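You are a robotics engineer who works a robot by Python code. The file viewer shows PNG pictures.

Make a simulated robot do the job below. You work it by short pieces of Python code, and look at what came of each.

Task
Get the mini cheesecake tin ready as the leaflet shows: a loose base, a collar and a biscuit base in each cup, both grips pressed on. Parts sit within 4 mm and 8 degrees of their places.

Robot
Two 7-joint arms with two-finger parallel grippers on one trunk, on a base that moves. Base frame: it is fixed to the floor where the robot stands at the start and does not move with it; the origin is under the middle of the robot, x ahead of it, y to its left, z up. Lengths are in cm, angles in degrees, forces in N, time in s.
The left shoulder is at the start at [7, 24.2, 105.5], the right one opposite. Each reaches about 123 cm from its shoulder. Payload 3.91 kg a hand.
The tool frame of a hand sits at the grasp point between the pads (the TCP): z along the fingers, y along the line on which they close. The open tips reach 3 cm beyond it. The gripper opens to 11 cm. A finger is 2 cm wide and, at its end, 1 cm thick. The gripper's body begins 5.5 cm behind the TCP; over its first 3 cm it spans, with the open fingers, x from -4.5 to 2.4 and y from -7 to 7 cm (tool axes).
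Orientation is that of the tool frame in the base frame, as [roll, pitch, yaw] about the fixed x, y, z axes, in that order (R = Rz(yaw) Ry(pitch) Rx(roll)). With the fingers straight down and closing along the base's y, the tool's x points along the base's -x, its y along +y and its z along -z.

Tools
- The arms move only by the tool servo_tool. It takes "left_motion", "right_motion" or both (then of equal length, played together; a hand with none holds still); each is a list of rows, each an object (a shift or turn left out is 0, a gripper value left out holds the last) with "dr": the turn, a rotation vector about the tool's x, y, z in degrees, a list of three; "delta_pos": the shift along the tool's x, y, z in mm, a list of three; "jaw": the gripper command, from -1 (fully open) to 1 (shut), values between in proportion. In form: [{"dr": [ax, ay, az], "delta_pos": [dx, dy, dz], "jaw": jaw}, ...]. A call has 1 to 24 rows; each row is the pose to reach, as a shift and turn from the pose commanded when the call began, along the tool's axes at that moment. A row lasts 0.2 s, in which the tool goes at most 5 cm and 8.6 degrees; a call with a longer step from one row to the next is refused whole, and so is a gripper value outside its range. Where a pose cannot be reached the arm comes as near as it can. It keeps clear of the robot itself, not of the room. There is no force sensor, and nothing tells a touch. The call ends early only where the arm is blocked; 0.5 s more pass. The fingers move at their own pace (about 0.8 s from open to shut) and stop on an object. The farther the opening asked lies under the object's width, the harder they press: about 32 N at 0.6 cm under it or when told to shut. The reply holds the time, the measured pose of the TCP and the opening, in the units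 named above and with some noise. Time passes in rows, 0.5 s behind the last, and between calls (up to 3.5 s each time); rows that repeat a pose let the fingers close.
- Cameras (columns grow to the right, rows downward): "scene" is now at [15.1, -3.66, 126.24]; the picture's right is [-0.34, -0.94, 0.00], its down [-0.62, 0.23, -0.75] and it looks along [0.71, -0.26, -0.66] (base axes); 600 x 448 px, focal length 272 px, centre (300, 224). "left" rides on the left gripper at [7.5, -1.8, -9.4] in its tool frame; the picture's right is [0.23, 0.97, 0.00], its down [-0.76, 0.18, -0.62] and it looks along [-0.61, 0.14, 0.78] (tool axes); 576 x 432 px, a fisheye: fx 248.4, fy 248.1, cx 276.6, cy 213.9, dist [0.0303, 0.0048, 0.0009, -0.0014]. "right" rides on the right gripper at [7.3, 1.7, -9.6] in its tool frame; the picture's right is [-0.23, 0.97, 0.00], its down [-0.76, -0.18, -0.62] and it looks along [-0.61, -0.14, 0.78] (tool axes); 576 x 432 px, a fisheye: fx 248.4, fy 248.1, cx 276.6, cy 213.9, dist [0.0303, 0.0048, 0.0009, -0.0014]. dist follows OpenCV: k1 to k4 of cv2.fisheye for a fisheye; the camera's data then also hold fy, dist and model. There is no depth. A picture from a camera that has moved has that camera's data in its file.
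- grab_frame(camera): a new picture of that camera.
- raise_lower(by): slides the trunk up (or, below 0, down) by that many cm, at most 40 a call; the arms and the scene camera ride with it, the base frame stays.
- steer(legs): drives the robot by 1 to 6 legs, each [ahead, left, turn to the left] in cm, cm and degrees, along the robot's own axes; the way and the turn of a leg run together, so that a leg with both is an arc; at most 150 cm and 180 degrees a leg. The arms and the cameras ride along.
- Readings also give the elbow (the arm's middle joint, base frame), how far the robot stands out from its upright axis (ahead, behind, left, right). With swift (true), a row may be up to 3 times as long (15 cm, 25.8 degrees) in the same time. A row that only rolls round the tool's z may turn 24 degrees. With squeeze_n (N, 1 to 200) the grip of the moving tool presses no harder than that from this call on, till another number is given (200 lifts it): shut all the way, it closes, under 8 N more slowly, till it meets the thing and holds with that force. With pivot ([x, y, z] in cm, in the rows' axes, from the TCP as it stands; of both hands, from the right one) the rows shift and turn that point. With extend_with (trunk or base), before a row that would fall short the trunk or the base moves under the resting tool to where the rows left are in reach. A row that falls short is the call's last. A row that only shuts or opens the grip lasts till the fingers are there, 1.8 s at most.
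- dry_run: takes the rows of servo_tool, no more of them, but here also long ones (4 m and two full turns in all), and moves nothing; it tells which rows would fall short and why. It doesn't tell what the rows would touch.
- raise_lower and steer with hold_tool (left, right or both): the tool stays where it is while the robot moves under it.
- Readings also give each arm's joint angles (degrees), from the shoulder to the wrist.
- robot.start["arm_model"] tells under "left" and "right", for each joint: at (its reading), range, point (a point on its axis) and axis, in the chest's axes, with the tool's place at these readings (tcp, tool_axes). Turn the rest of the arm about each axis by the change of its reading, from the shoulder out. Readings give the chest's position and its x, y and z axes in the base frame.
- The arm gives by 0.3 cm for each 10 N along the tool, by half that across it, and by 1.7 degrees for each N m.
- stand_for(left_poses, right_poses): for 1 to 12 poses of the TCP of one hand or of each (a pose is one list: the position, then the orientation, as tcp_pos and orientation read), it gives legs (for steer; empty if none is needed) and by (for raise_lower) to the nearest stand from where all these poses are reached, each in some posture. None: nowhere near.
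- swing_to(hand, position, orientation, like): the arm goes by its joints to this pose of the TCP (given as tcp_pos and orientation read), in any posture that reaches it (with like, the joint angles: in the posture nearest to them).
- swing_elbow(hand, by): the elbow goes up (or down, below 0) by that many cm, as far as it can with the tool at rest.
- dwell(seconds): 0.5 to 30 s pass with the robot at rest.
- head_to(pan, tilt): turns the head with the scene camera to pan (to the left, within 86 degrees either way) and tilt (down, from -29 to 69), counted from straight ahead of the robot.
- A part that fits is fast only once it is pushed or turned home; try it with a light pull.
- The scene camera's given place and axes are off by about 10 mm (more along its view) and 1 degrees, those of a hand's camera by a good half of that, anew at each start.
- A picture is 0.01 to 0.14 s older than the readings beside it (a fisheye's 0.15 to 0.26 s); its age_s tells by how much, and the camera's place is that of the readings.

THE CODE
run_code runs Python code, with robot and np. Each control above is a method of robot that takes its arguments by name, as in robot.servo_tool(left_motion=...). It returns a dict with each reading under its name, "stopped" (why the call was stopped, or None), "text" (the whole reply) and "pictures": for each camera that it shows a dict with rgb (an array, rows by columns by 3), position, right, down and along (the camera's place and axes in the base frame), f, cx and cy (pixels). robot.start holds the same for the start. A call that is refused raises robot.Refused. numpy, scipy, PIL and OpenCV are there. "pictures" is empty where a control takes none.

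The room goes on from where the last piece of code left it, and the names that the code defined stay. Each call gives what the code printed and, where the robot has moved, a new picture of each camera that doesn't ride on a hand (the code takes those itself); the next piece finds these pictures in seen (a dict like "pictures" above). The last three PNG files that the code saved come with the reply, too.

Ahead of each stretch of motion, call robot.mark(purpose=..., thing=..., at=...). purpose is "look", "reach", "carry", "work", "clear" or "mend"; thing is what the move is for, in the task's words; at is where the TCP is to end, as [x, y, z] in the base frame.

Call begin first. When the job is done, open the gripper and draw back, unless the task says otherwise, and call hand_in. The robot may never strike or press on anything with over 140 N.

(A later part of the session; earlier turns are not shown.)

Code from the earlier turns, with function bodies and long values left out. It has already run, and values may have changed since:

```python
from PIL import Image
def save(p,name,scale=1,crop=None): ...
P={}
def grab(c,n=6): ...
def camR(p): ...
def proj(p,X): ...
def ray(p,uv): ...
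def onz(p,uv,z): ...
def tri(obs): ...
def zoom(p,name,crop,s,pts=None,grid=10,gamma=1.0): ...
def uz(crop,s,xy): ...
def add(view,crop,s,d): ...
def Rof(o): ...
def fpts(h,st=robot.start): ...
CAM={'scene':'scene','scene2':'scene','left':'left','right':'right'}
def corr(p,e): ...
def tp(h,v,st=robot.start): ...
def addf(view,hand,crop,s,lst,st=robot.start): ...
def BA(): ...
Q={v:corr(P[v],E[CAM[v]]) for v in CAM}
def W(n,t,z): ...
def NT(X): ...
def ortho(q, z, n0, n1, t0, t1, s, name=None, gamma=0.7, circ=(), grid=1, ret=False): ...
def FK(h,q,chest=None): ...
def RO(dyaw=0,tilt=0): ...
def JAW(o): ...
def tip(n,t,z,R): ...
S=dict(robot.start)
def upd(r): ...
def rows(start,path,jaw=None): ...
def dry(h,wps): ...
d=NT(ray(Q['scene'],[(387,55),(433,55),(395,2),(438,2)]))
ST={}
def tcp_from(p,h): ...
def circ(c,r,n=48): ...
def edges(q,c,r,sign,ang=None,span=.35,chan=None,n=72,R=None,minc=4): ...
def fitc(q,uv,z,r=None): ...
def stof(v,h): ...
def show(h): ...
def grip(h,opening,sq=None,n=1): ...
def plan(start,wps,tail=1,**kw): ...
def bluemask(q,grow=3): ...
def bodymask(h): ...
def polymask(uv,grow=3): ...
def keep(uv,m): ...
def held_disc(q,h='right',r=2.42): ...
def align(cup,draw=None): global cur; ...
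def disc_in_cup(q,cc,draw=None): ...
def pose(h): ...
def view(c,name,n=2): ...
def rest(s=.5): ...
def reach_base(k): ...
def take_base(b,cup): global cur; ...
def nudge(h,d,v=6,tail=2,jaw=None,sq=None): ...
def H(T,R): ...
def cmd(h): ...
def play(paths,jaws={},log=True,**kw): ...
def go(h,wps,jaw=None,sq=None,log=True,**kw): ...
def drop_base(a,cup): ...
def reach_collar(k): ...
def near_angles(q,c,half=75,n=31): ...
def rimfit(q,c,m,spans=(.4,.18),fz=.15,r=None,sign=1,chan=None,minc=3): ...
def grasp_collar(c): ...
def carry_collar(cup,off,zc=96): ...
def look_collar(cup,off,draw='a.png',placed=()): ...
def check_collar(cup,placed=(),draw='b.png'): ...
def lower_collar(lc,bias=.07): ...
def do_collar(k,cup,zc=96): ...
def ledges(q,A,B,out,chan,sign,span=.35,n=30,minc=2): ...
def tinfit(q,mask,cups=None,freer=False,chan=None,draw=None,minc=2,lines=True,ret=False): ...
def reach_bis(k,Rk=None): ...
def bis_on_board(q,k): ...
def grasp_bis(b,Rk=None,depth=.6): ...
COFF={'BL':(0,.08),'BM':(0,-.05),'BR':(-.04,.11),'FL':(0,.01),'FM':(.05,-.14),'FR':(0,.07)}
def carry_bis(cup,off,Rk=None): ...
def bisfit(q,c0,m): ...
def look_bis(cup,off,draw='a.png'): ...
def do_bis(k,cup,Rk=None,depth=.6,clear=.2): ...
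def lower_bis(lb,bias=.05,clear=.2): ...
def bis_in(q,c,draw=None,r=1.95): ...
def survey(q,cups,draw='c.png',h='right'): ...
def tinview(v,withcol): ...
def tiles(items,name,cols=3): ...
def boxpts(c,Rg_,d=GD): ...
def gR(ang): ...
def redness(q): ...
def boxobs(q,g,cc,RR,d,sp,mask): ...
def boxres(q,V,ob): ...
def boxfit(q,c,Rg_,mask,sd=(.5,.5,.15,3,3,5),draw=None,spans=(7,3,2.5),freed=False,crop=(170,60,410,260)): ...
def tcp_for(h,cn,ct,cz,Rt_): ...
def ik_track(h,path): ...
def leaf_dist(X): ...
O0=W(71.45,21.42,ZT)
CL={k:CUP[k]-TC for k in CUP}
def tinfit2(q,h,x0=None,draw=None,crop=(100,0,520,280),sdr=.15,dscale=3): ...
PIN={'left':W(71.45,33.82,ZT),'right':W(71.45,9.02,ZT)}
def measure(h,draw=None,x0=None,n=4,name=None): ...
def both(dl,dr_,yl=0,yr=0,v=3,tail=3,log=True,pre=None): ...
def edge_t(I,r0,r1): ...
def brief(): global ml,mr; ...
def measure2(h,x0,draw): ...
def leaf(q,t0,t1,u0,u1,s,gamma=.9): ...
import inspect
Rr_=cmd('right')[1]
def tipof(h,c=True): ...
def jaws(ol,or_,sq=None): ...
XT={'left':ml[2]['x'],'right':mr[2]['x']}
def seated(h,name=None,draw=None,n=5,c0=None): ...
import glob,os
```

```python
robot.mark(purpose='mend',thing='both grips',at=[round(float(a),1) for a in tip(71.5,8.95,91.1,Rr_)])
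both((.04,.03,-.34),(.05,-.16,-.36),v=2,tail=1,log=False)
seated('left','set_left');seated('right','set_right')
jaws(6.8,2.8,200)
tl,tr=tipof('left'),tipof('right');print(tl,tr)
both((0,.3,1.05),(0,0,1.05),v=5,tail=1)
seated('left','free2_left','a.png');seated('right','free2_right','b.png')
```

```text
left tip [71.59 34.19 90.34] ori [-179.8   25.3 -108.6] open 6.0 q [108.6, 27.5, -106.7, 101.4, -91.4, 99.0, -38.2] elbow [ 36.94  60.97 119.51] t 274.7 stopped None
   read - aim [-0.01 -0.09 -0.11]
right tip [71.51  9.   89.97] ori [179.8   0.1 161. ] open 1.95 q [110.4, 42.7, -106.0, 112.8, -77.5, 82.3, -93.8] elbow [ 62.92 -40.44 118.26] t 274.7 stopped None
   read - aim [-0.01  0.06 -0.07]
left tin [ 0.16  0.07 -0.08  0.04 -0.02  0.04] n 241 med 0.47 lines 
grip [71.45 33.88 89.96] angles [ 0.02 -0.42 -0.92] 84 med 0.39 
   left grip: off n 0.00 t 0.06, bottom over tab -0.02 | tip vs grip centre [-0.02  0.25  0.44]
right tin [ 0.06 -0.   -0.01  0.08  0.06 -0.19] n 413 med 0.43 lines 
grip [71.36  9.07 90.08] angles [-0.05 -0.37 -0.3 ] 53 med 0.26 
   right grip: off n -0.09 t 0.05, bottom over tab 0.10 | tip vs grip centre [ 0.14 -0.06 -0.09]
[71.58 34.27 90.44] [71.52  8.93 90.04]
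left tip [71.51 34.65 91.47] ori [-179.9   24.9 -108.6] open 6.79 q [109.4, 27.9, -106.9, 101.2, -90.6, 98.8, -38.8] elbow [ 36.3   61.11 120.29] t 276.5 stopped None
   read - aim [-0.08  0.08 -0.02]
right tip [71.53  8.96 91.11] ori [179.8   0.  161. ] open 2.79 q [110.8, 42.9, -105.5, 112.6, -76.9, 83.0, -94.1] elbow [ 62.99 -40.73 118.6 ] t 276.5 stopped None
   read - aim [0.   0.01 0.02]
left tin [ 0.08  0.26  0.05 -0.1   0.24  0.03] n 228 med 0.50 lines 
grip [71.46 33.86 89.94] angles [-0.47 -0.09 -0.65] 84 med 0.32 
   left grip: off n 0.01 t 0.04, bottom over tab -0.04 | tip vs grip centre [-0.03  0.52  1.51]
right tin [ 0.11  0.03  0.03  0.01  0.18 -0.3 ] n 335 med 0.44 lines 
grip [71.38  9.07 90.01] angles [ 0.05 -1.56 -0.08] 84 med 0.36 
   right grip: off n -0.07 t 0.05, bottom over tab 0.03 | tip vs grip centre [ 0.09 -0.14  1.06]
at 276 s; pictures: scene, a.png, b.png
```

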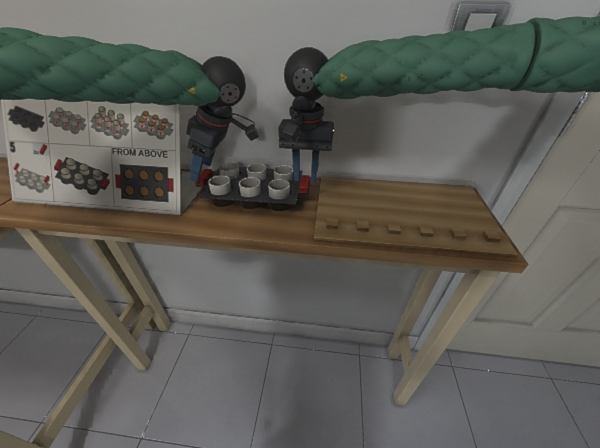

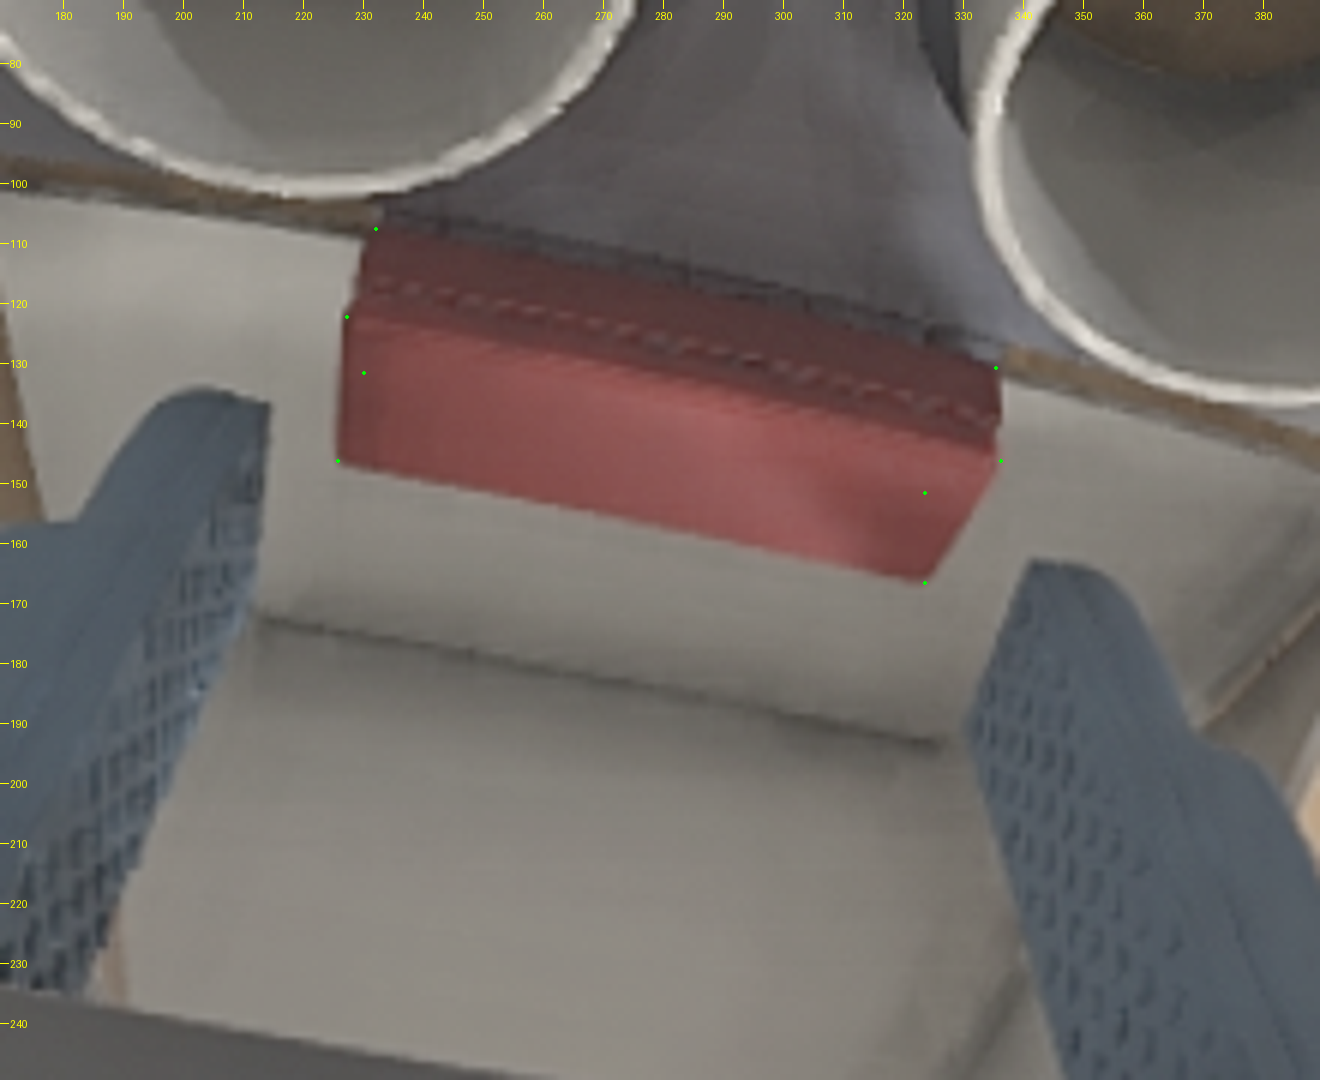

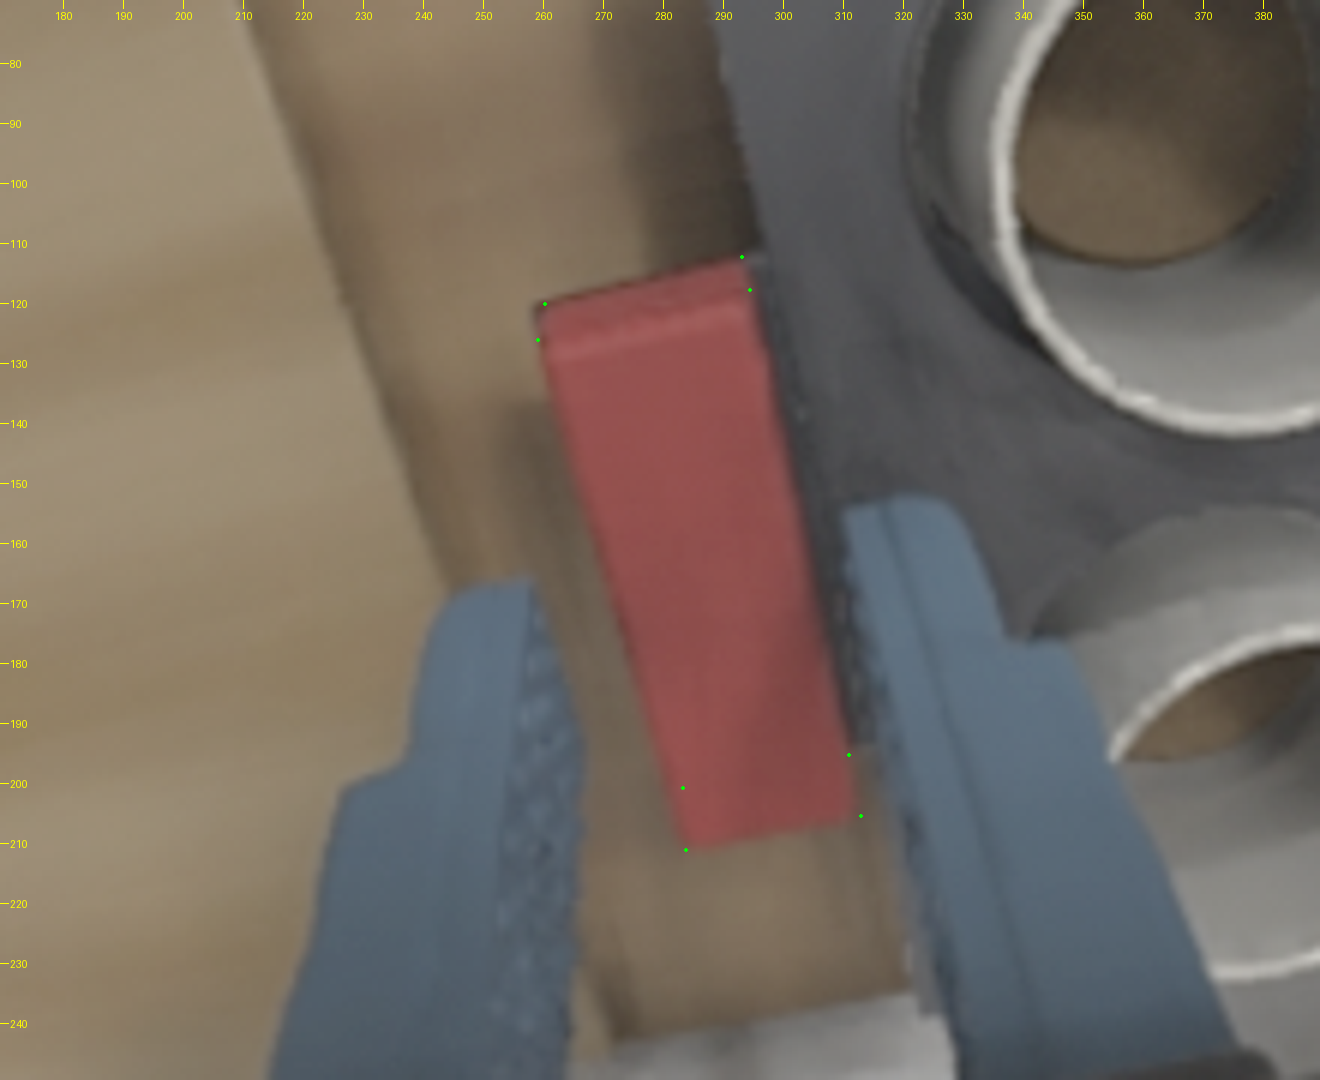

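```python
robot.mark(purpose='work',thing='both grips',at=[round(float(a),1) for a in tip(71.5,9.0,90.85,Rr_)])
jaws(0,0)
tl,tr=tipof('left'),tipof('right');print(tl,tr)
both(np.r_[71.52,34.55+.24,91.24-1.15]-tl,np.r_[71.48,9.05,90.86-1.25]-tr,v=2,tail=2,log=False)
seated('left','prs2_left');seated('right','prs2_right')
# lift off
Rl_=cmd('left')[1];Rr_=cmd('right')[1]
wl=[(tip(71.52,34.5,91.6,Rl_),Rl_),(tip(71.3,33.2,95,Rl_),Rl_),(tip(66,33,101,Rl_),Rl_)]
wr=[(tip(71.48,9.05,91.3,Rr_),Rr_),(tip(71.4,9.05,95,Rr_),Rr_),(tip(69.5,10,101,Rr_),Rr_)]
pl=plan(cmd('left'),wl,v=12,blend=1.5,acc=20,tail=2);pr=plan(cmd('right'),wr,v=12,blend=1.5,acc=20,tail=2)
for p in (pl,pr): print([np.round(NT(a[0]+3*a[1][:,2]),1).tolist() for a in p])
```

```text
[71.57 34.58 91.49] [71.52  8.94 91.09]
left tip [71.46 34.52 91.09] ori [-179.9   25.1 -108.6] open 0.01 q [108.9, 27.7, -107.0, 100.8, -91.1, 98.7, -38.9] elbow [ 36.85  60.97 120.09] t 279.2 stopped None
   read - aim [-0.07 -0.27  1.  ]
right tip [71.47  8.93 90.79] ori [179.8   0.2 161. ] open 0.0 q [110.1, 42.5, -105.5, 112.2, -77.4, 82.8, -94.1] elbow [ 63.02 -40.38 118.25] t 279.2 stopped None
   read - aim [-0.02 -0.12  1.18]
left tin [ 0.08  0.13 -0.   -0.04  0.4   0.03] n 225 med 0.48 lines 
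grip [71.4  33.76 90.02] angles [-0.67  0.23 -0.56] 72 med 0.29 
   left grip: off n -0.05 t -0.06, bottom over tab 0.04 | tip vs grip centre [-0.03  0.63  1.12]
right tin [ 0.04 -0.07  0.07  0.07  0.16 -0.2 ] n 462 med 0.47 lines 
grip [71.4   9.11 89.95] angles [-0.25  0.15 -0.1 ] 40 med 0.32 
   right grip: off n -0.05 t 0.09, bottom over tab -0.03 | tip vs grip centre [ 0.07 -0.1   0.78]
[[71.5, 34.7, 90.5], [71.5, 34.4, 91.7], [71.4, 33.8, 93.5], [70.7, 33.2, 95.6], [69.3, 33.1, 97.2], [68.1, 33.1, 98.6], [67.2, 33.0, 99.6], [66.5, 33.0, 100.4], [66.1, 33.0, 100.8], [66.0, 33.0, 101.0], [66.0, 33.0, 101.0], [66.0, 33.0, 101.0]]
[[71.5, 9.0, 90.0], [71.5, 9.0, 91.1], [71.4, 9.1, 92.8], [71.3, 9.1, 95.0], [70.8, 9.3, 96.8], [70.4, 9.6, 98.3], [70.0, 9.8, 99.5], [69.7, 9.9, 100.3], [69.6, 10.0, 100.8], [69.5, 10.0, 101.0], [69.5, 10.0, 101.0], [69.5, 10.0, 101.0]]
at 279 s; pictures: scene
```

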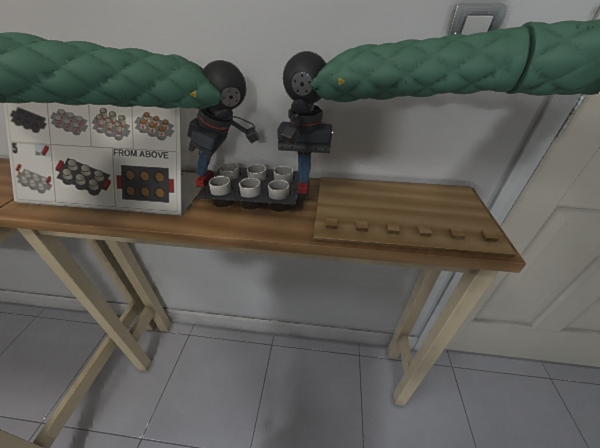

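```python
tl,tr=tipof('left'),tipof('right');print(tl,tr)
ul=np.r_[71.52,34.53,91.2];ur=np.r_[71.48,9.03,90.87]
wl=[(tip(71.4,33.6,95,Rl_),Rl_),(tip(66,33.5,101.5,Rl_),Rl_)]
wr=[(tip(71.45,9.0,95,Rr_),Rr_),(tip(70.5,8.6,102,Rr_),Rr_)]
def pre(a,b,R): return [(tip(*(a+(b-a)*f),R),R,0.) for f in (.4,1)]
pl=pre(tl,ul,Rl_)+plan((tip(*ul,Rl_),Rl_),wl,v=12,blend=1.5,acc=30,tail=1)
pr=pre(tr,ur,Rr_)+plan((tip(*ur,Rr_),Rr_),wr,v=12,blend=1.5,acc=30,tail=1)
robot.mark(purpose='clear',thing='both grips',at=[round(float(a),1) for a in wr[-1][0]])
jw=lambda u: -1. if u>=1 else 1.
play({'left':pl,'right':pr},{'left':jw,'right':jw});show('left');show('right')
for c in('left','right','scene'): view(c,'fin_'+c,6)
Image.fromarray(Q['fin_left']['rgb']).resize((1152,864),Image.BICUBIC).save('a.png')
zoom(Q['fin_right'],'b.png',(230,20,530,245),5,None,gamma=.6)
zoom(Q['fin_scene'],'c.png',(170,130,350,230),7,None,gamma=.7)
```

```text
[71.52 34.79 90.09] [71.48  9.05 89.61]
left tip [ 65.94  33.38 101.5 ] ori [-180.    25.1 -108.3] open 10.96 q [119.0, 29.9, -106.3, 106.7, -82.0, 102.2, -37.1] elbow [ 32.3   61.2  127.45] t 281.8 stopped None
right tip [ 70.48   8.69 101.92] ori [179.7  -0.1 161.1] open 10.95 q [117.0, 42.8, -101.3, 110.7, -69.5, 89.6, -95.0] elbow [ 61.08 -41.14 123.09] t 281.8 stopped None
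at 282 s; pictures: scene, a.png, b.png, c.png
```

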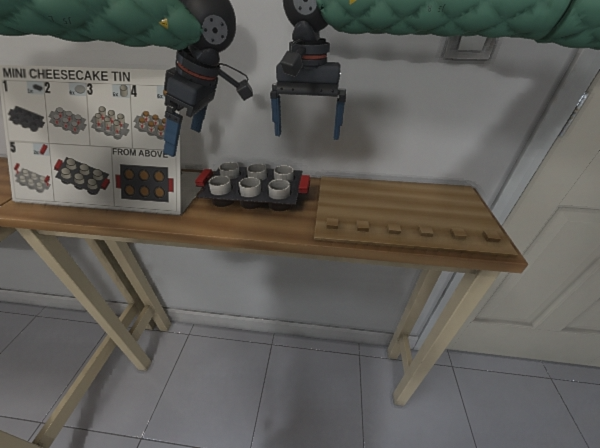

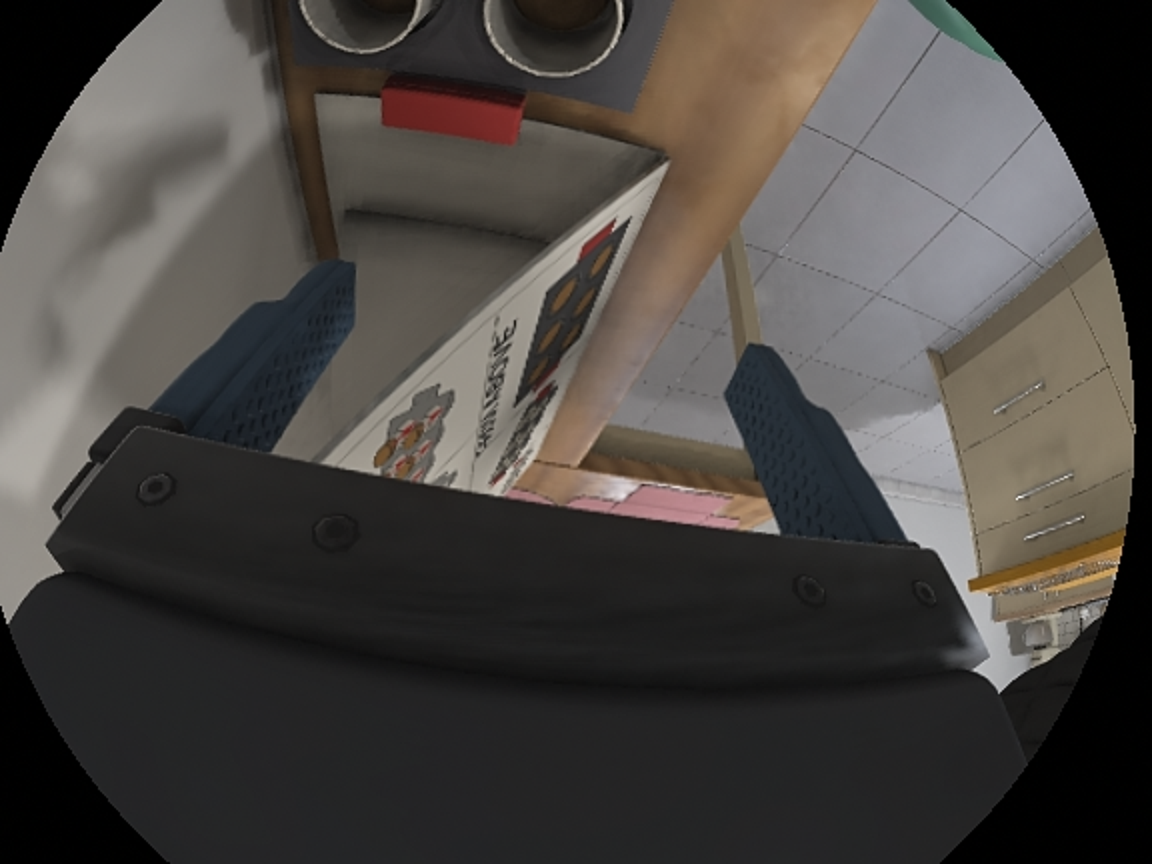

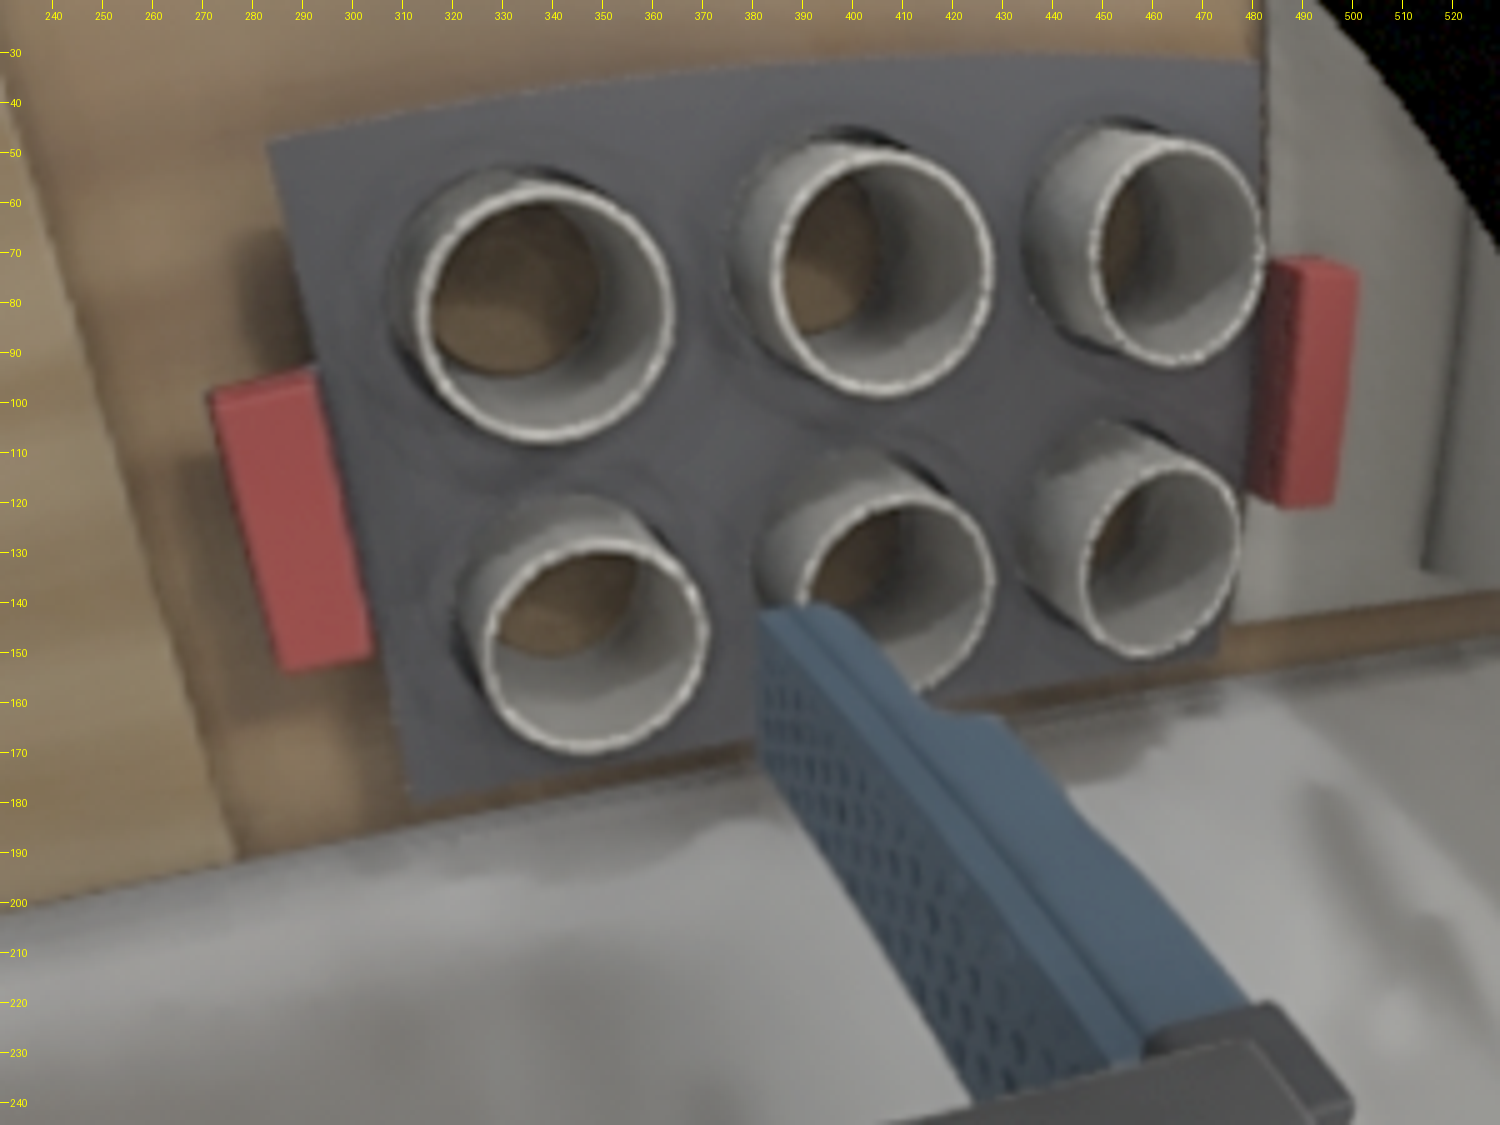

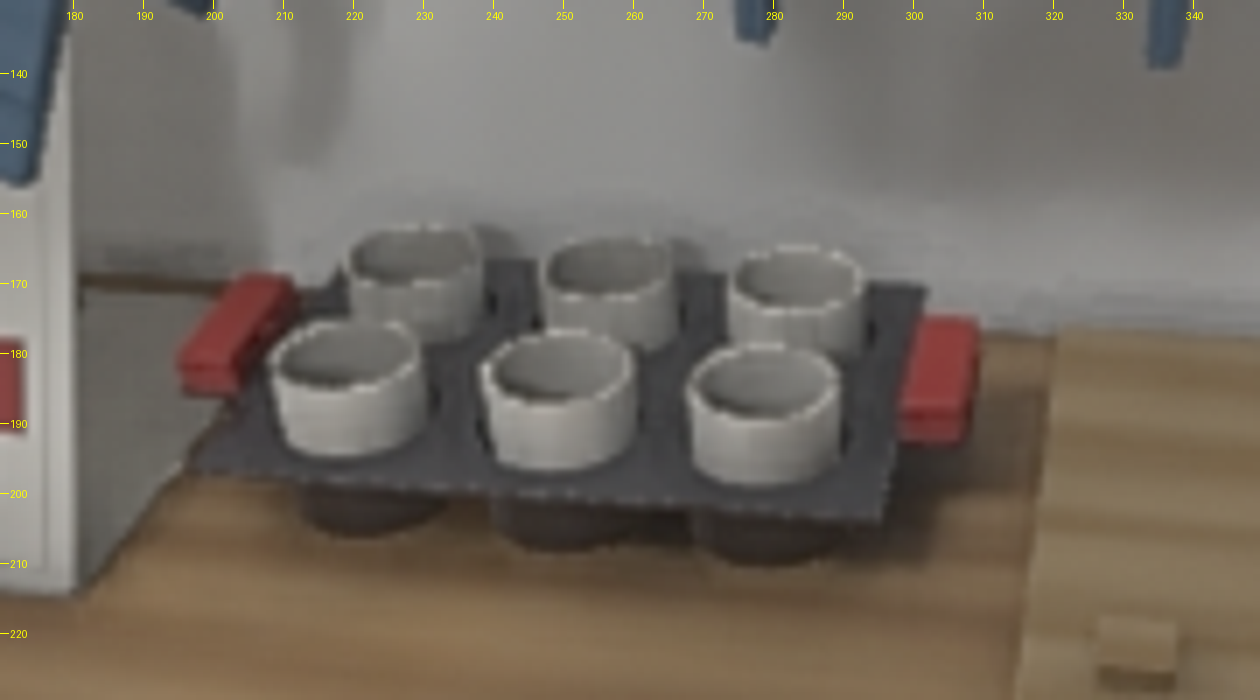

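```python
q=Q['fin_right'];m=bluemask(q,2)|bodymask('right')
# tin pose from the collars' rims, the cups' mouths and the plate's edges, at this longer range
src=inspect.getsource(tinfit2).replace('def tinfit2','def tinfit3').replace('<24:','<60:').replace('>21: continue','>60: continue')
exec(src)
p=tinfit3(q,'right',XT['right']);pts=[]
for k in CL:
    C=O0+W(*CL[k])
    c,uv,e=rimfit(p,C+W(*COFF[k],2.06),m);print(k,'rim - cup',NT(c-C),len(uv),end=' ')
    try:
        o=bis_in(p,c)
        if o: print('     biscuit - cup',NT(o[0]-C));pts.append(o[1])
    except Exception as ex: print(ex)
for h in('left','right'):
    gc,gr=boxfit(p,PIN[h]+[0,0,.6],gR(0),m,sd=(.2,.2,.05,1,1,2),spans=(3,2.2));print(h,NT(gc-PIN[h])-[0,0,.6]);pts.append(proj(p,boxpts(PIN[h]+[0,0,.6],gR(0))))
zoom(q,'b.png',(260,20,510,190),6,np.vstack(pts),gamma=.6)
```

```text
right tin [ 0.07  0.09 -0.04 -0.05  0.16 -0.1 ] n 685 med 0.38 lines 
FL rim - cup [0.07 0.27 1.74] 70 biscuit top - rim [ 0.11 -0.11 -3.83] 19 med 0.86
     biscuit - cup [ 0.18  0.16 -2.09]
FM rim - cup [ 0.12 -0.02  1.79] 72 biscuit top - rim [ 0.02 -0.1  -3.86] 26 med 0.76
     biscuit - cup [ 0.13 -0.13 -2.07]
FR rim - cup [0.06 0.13 1.76] 72 biscuit top - rim [-0.05  0.11 -3.74] 36 med 0.92
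     biscuit - cup [ 0.01  0.24 -1.98]
BL rim - cup [0.2  0.42 1.66] 68 biscuit top - rim [ 0.17 -0.17 -3.8 ] 15 med 0.67
     biscuit - cup [ 0.37  0.26 -2.14]
BM rim - cup [0.24 0.23 1.55] 48 biscuit top - rim [ 0.03 -0.07 -3.79] 14 med 0.60
     biscuit - cup [ 0.27  0.16 -2.24]
BR rim - cup [0.14 0.24 1.6 ] 72 biscuit top - rim [-0.05  0.04 -3.74] 29 med 0.59
     biscuit - cup [ 0.08  0.28 -2.15]
grip [71.46 33.87 89.95] angles [-0.73  0.53  0.3 ] 84 med 0.38 
left [ 0.01  0.05 -0.03]
grip [71.38  9.1  90.17] angles [-0.19 -1.67  0.28] 84 med 1.35 
right [-0.07  0.08  0.19]
at 282 s; pictures: b.png
```

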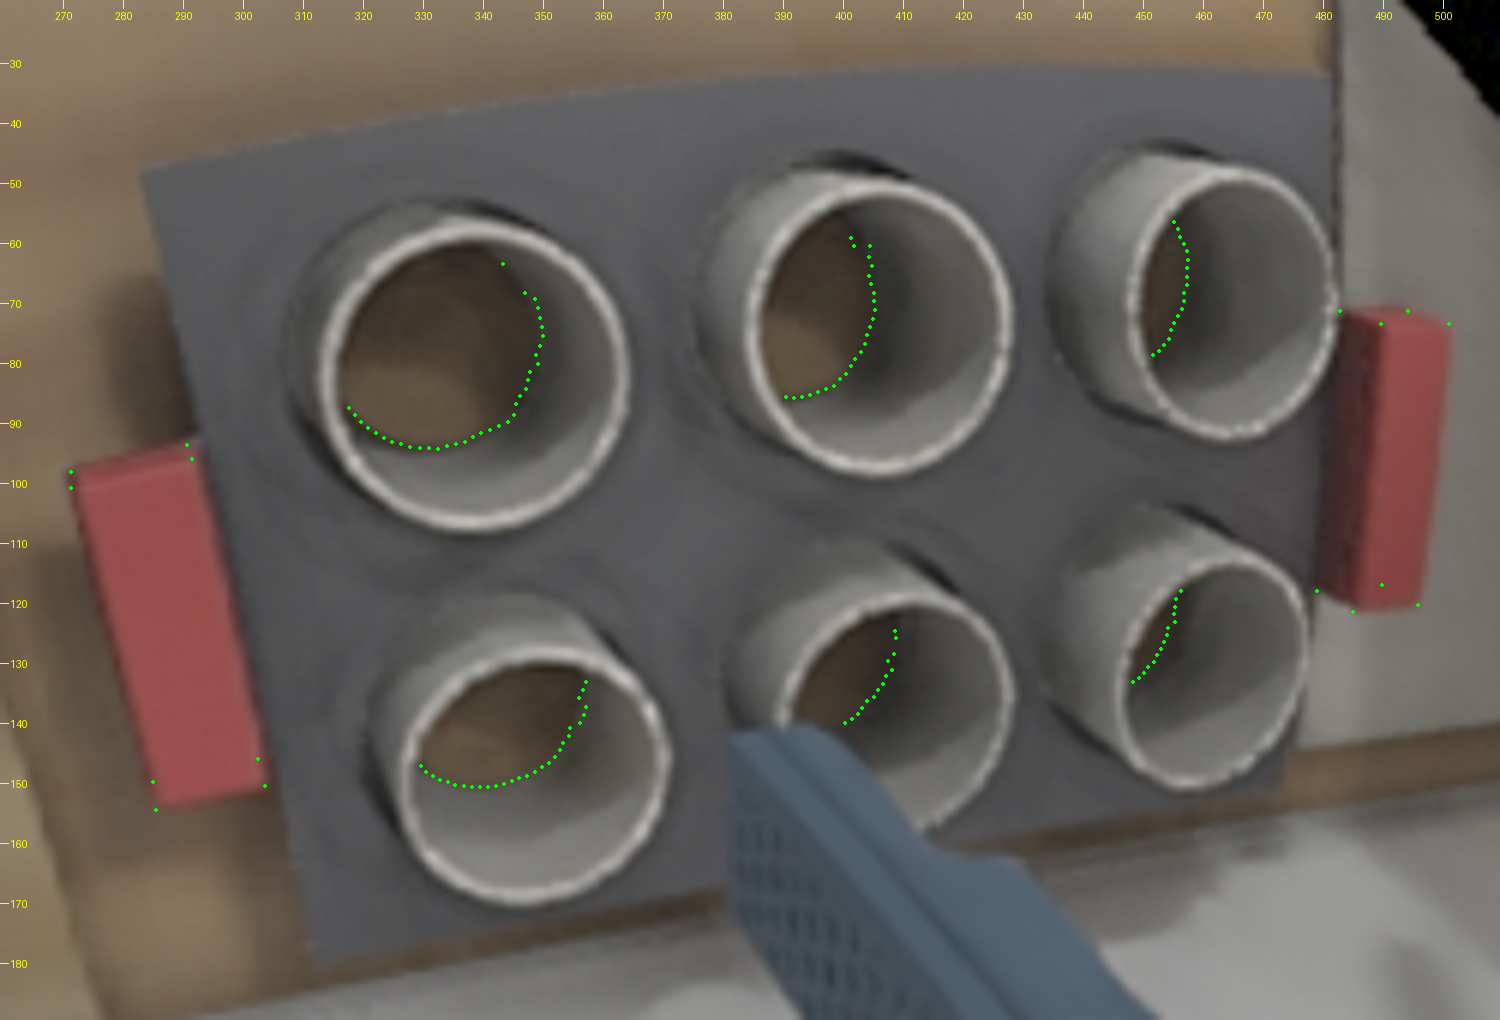

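```python
Rl_=cmd('left')[1];Rr_=cmd('right')[1]
wl=[(tip(54,33.5,104,Rl_),Rl_)];wr=[(tip(57,3,104,Rr_),Rr_)]
pl=plan(cmd('left'),wl,v=18,tail=1);pr=plan(cmd('right'),wr,v=18,tail=1)
d=robot.dry_run(left_motion=rows(cmd('left'),pl),right_motion=rows(cmd('right'),pr));print(d['text'][:400])
robot.mark(purpose='clear',thing='mini cheesecake tin',at=[round(float(a),1) for a in wr[-1][0]])
play({'left':pl,'right':pr});show('left');show('right')
for c in('right','scene'): view(c,'end_'+c,5)
Image.fromarray(Q['end_scene']['rgb']).resize((1200,896),Image.BICUBIC).save('a.png')
Image.fromarray(Q['end_right']['rgb']).resize((1152,864),Image.BICUBIC).save('b.png')
```

```text
Traceback (most recent call last):
  File "code84", line 4, in <module>
    d=robot.dry_run(left_motion=rows(cmd('left'),pl),right_motion=rows(cmd('right'),pr));print(d['text'][:400])
Refused: give rows for one hand, or as many for the one as for the other
at 282 s; pictures: none, as the robot has not moved
```

```python
N=max(len(pl),len(pr));pl+=[pl[-1]]*(N-len(pl));pr+=[pr[-1]]*(N-len(pr))
d=robot.dry_run(left_motion=rows(cmd('left'),pl),right_motion=rows(cmd('right'),pr));print(d['text'][:400])
robot.mark(purpose='clear',thing='mini cheesecake tin',at=[round(float(a),1) for a in wr[-1][0]])
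play({'left':pl,'right':pr});show('left');show('right')
for c in('right','scene'): view(c,'end_'+c,5)
Image.fromarray(Q['end_scene']['rgb']).resize((1200,896),Image.BICUBIC).save('a.png')
Image.fromarray(Q['end_right']['rgb']).resize((1152,864),Image.BICUBIC).save('b.png')
```

```text
every row is in reach
left tip [ 53.94  33.47 103.98] ori [-180.    25.1 -108.3] open 10.96 q [127.0, 36.5, -107.9, 121.5, -75.3, 101.7, -30.6] elbow [ 24.66  64.85 131.54] t 283.9 stopped None
right tip [ 56.91   2.91 103.94] ori [179.7  -0.1 161.1] open 10.95 q [122.0, 49.6, -98.2, 127.8, -64.1, 90.2, -84.1] elbow [ 57.41 -47.58 124.65] t 283.9 stopped None
at 284 s; pictures: scene, a.png, b.png
```

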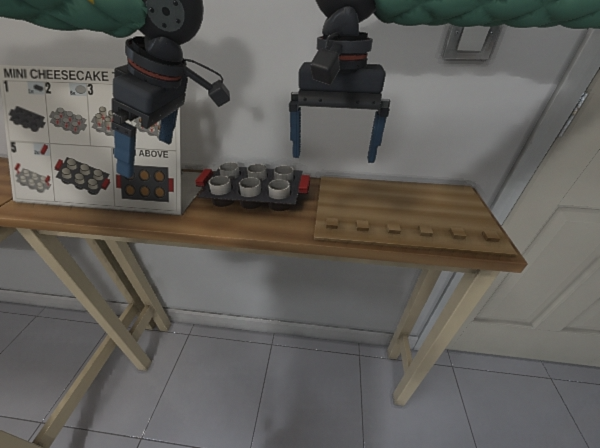

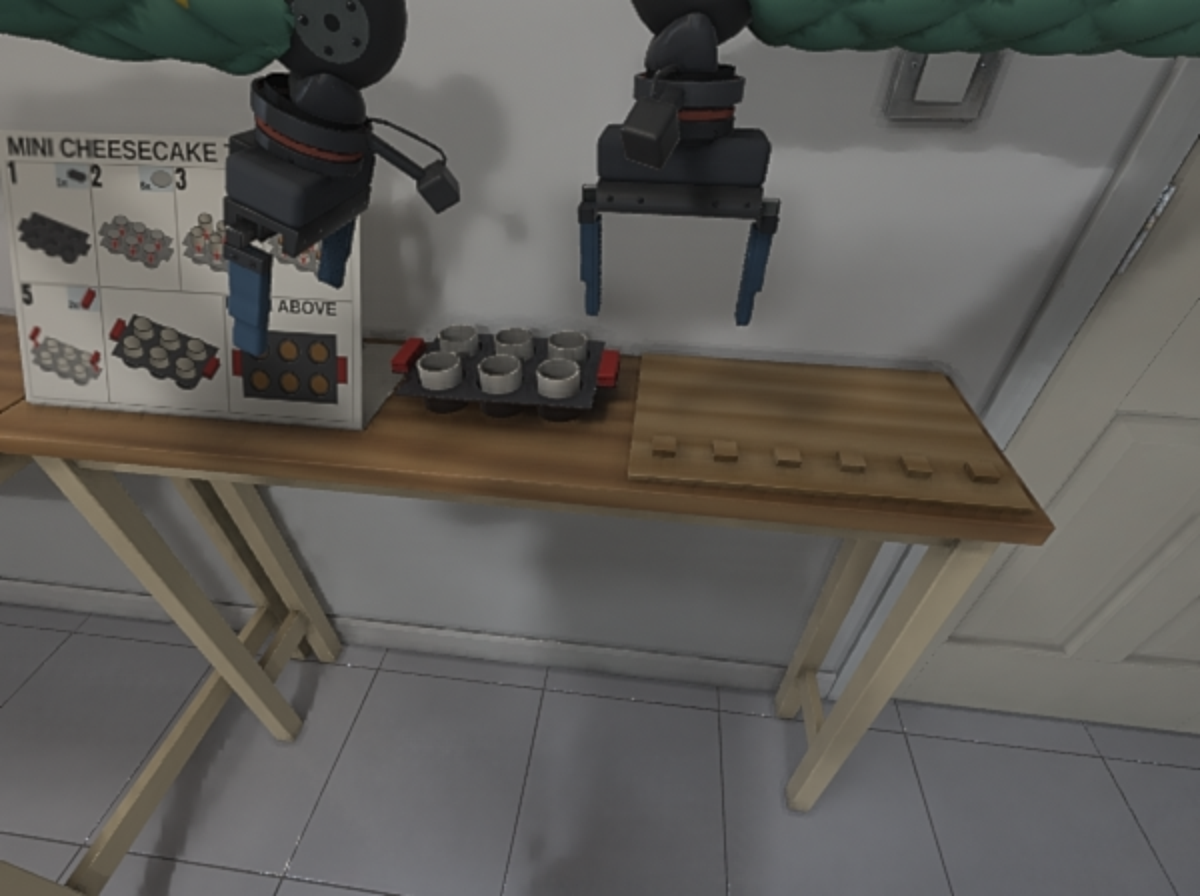

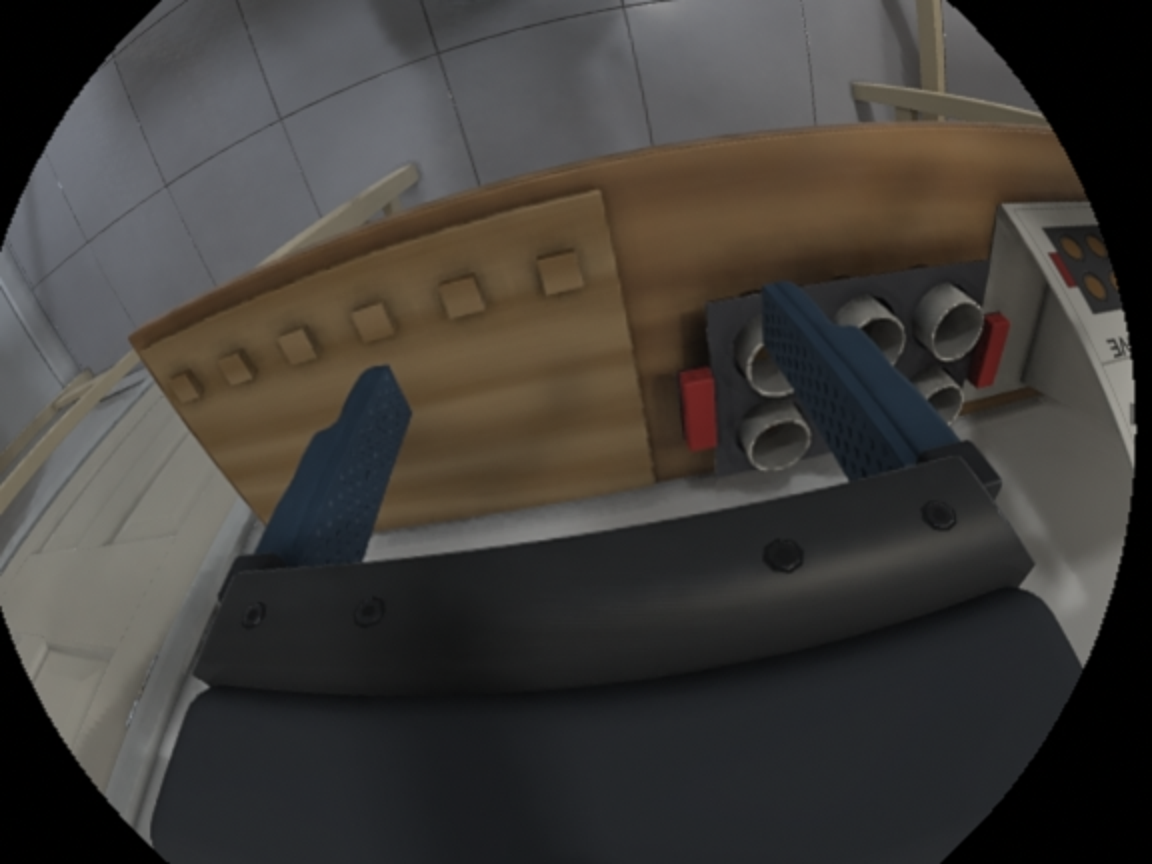

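Request:
hand_in()

```text
Handed in.
```

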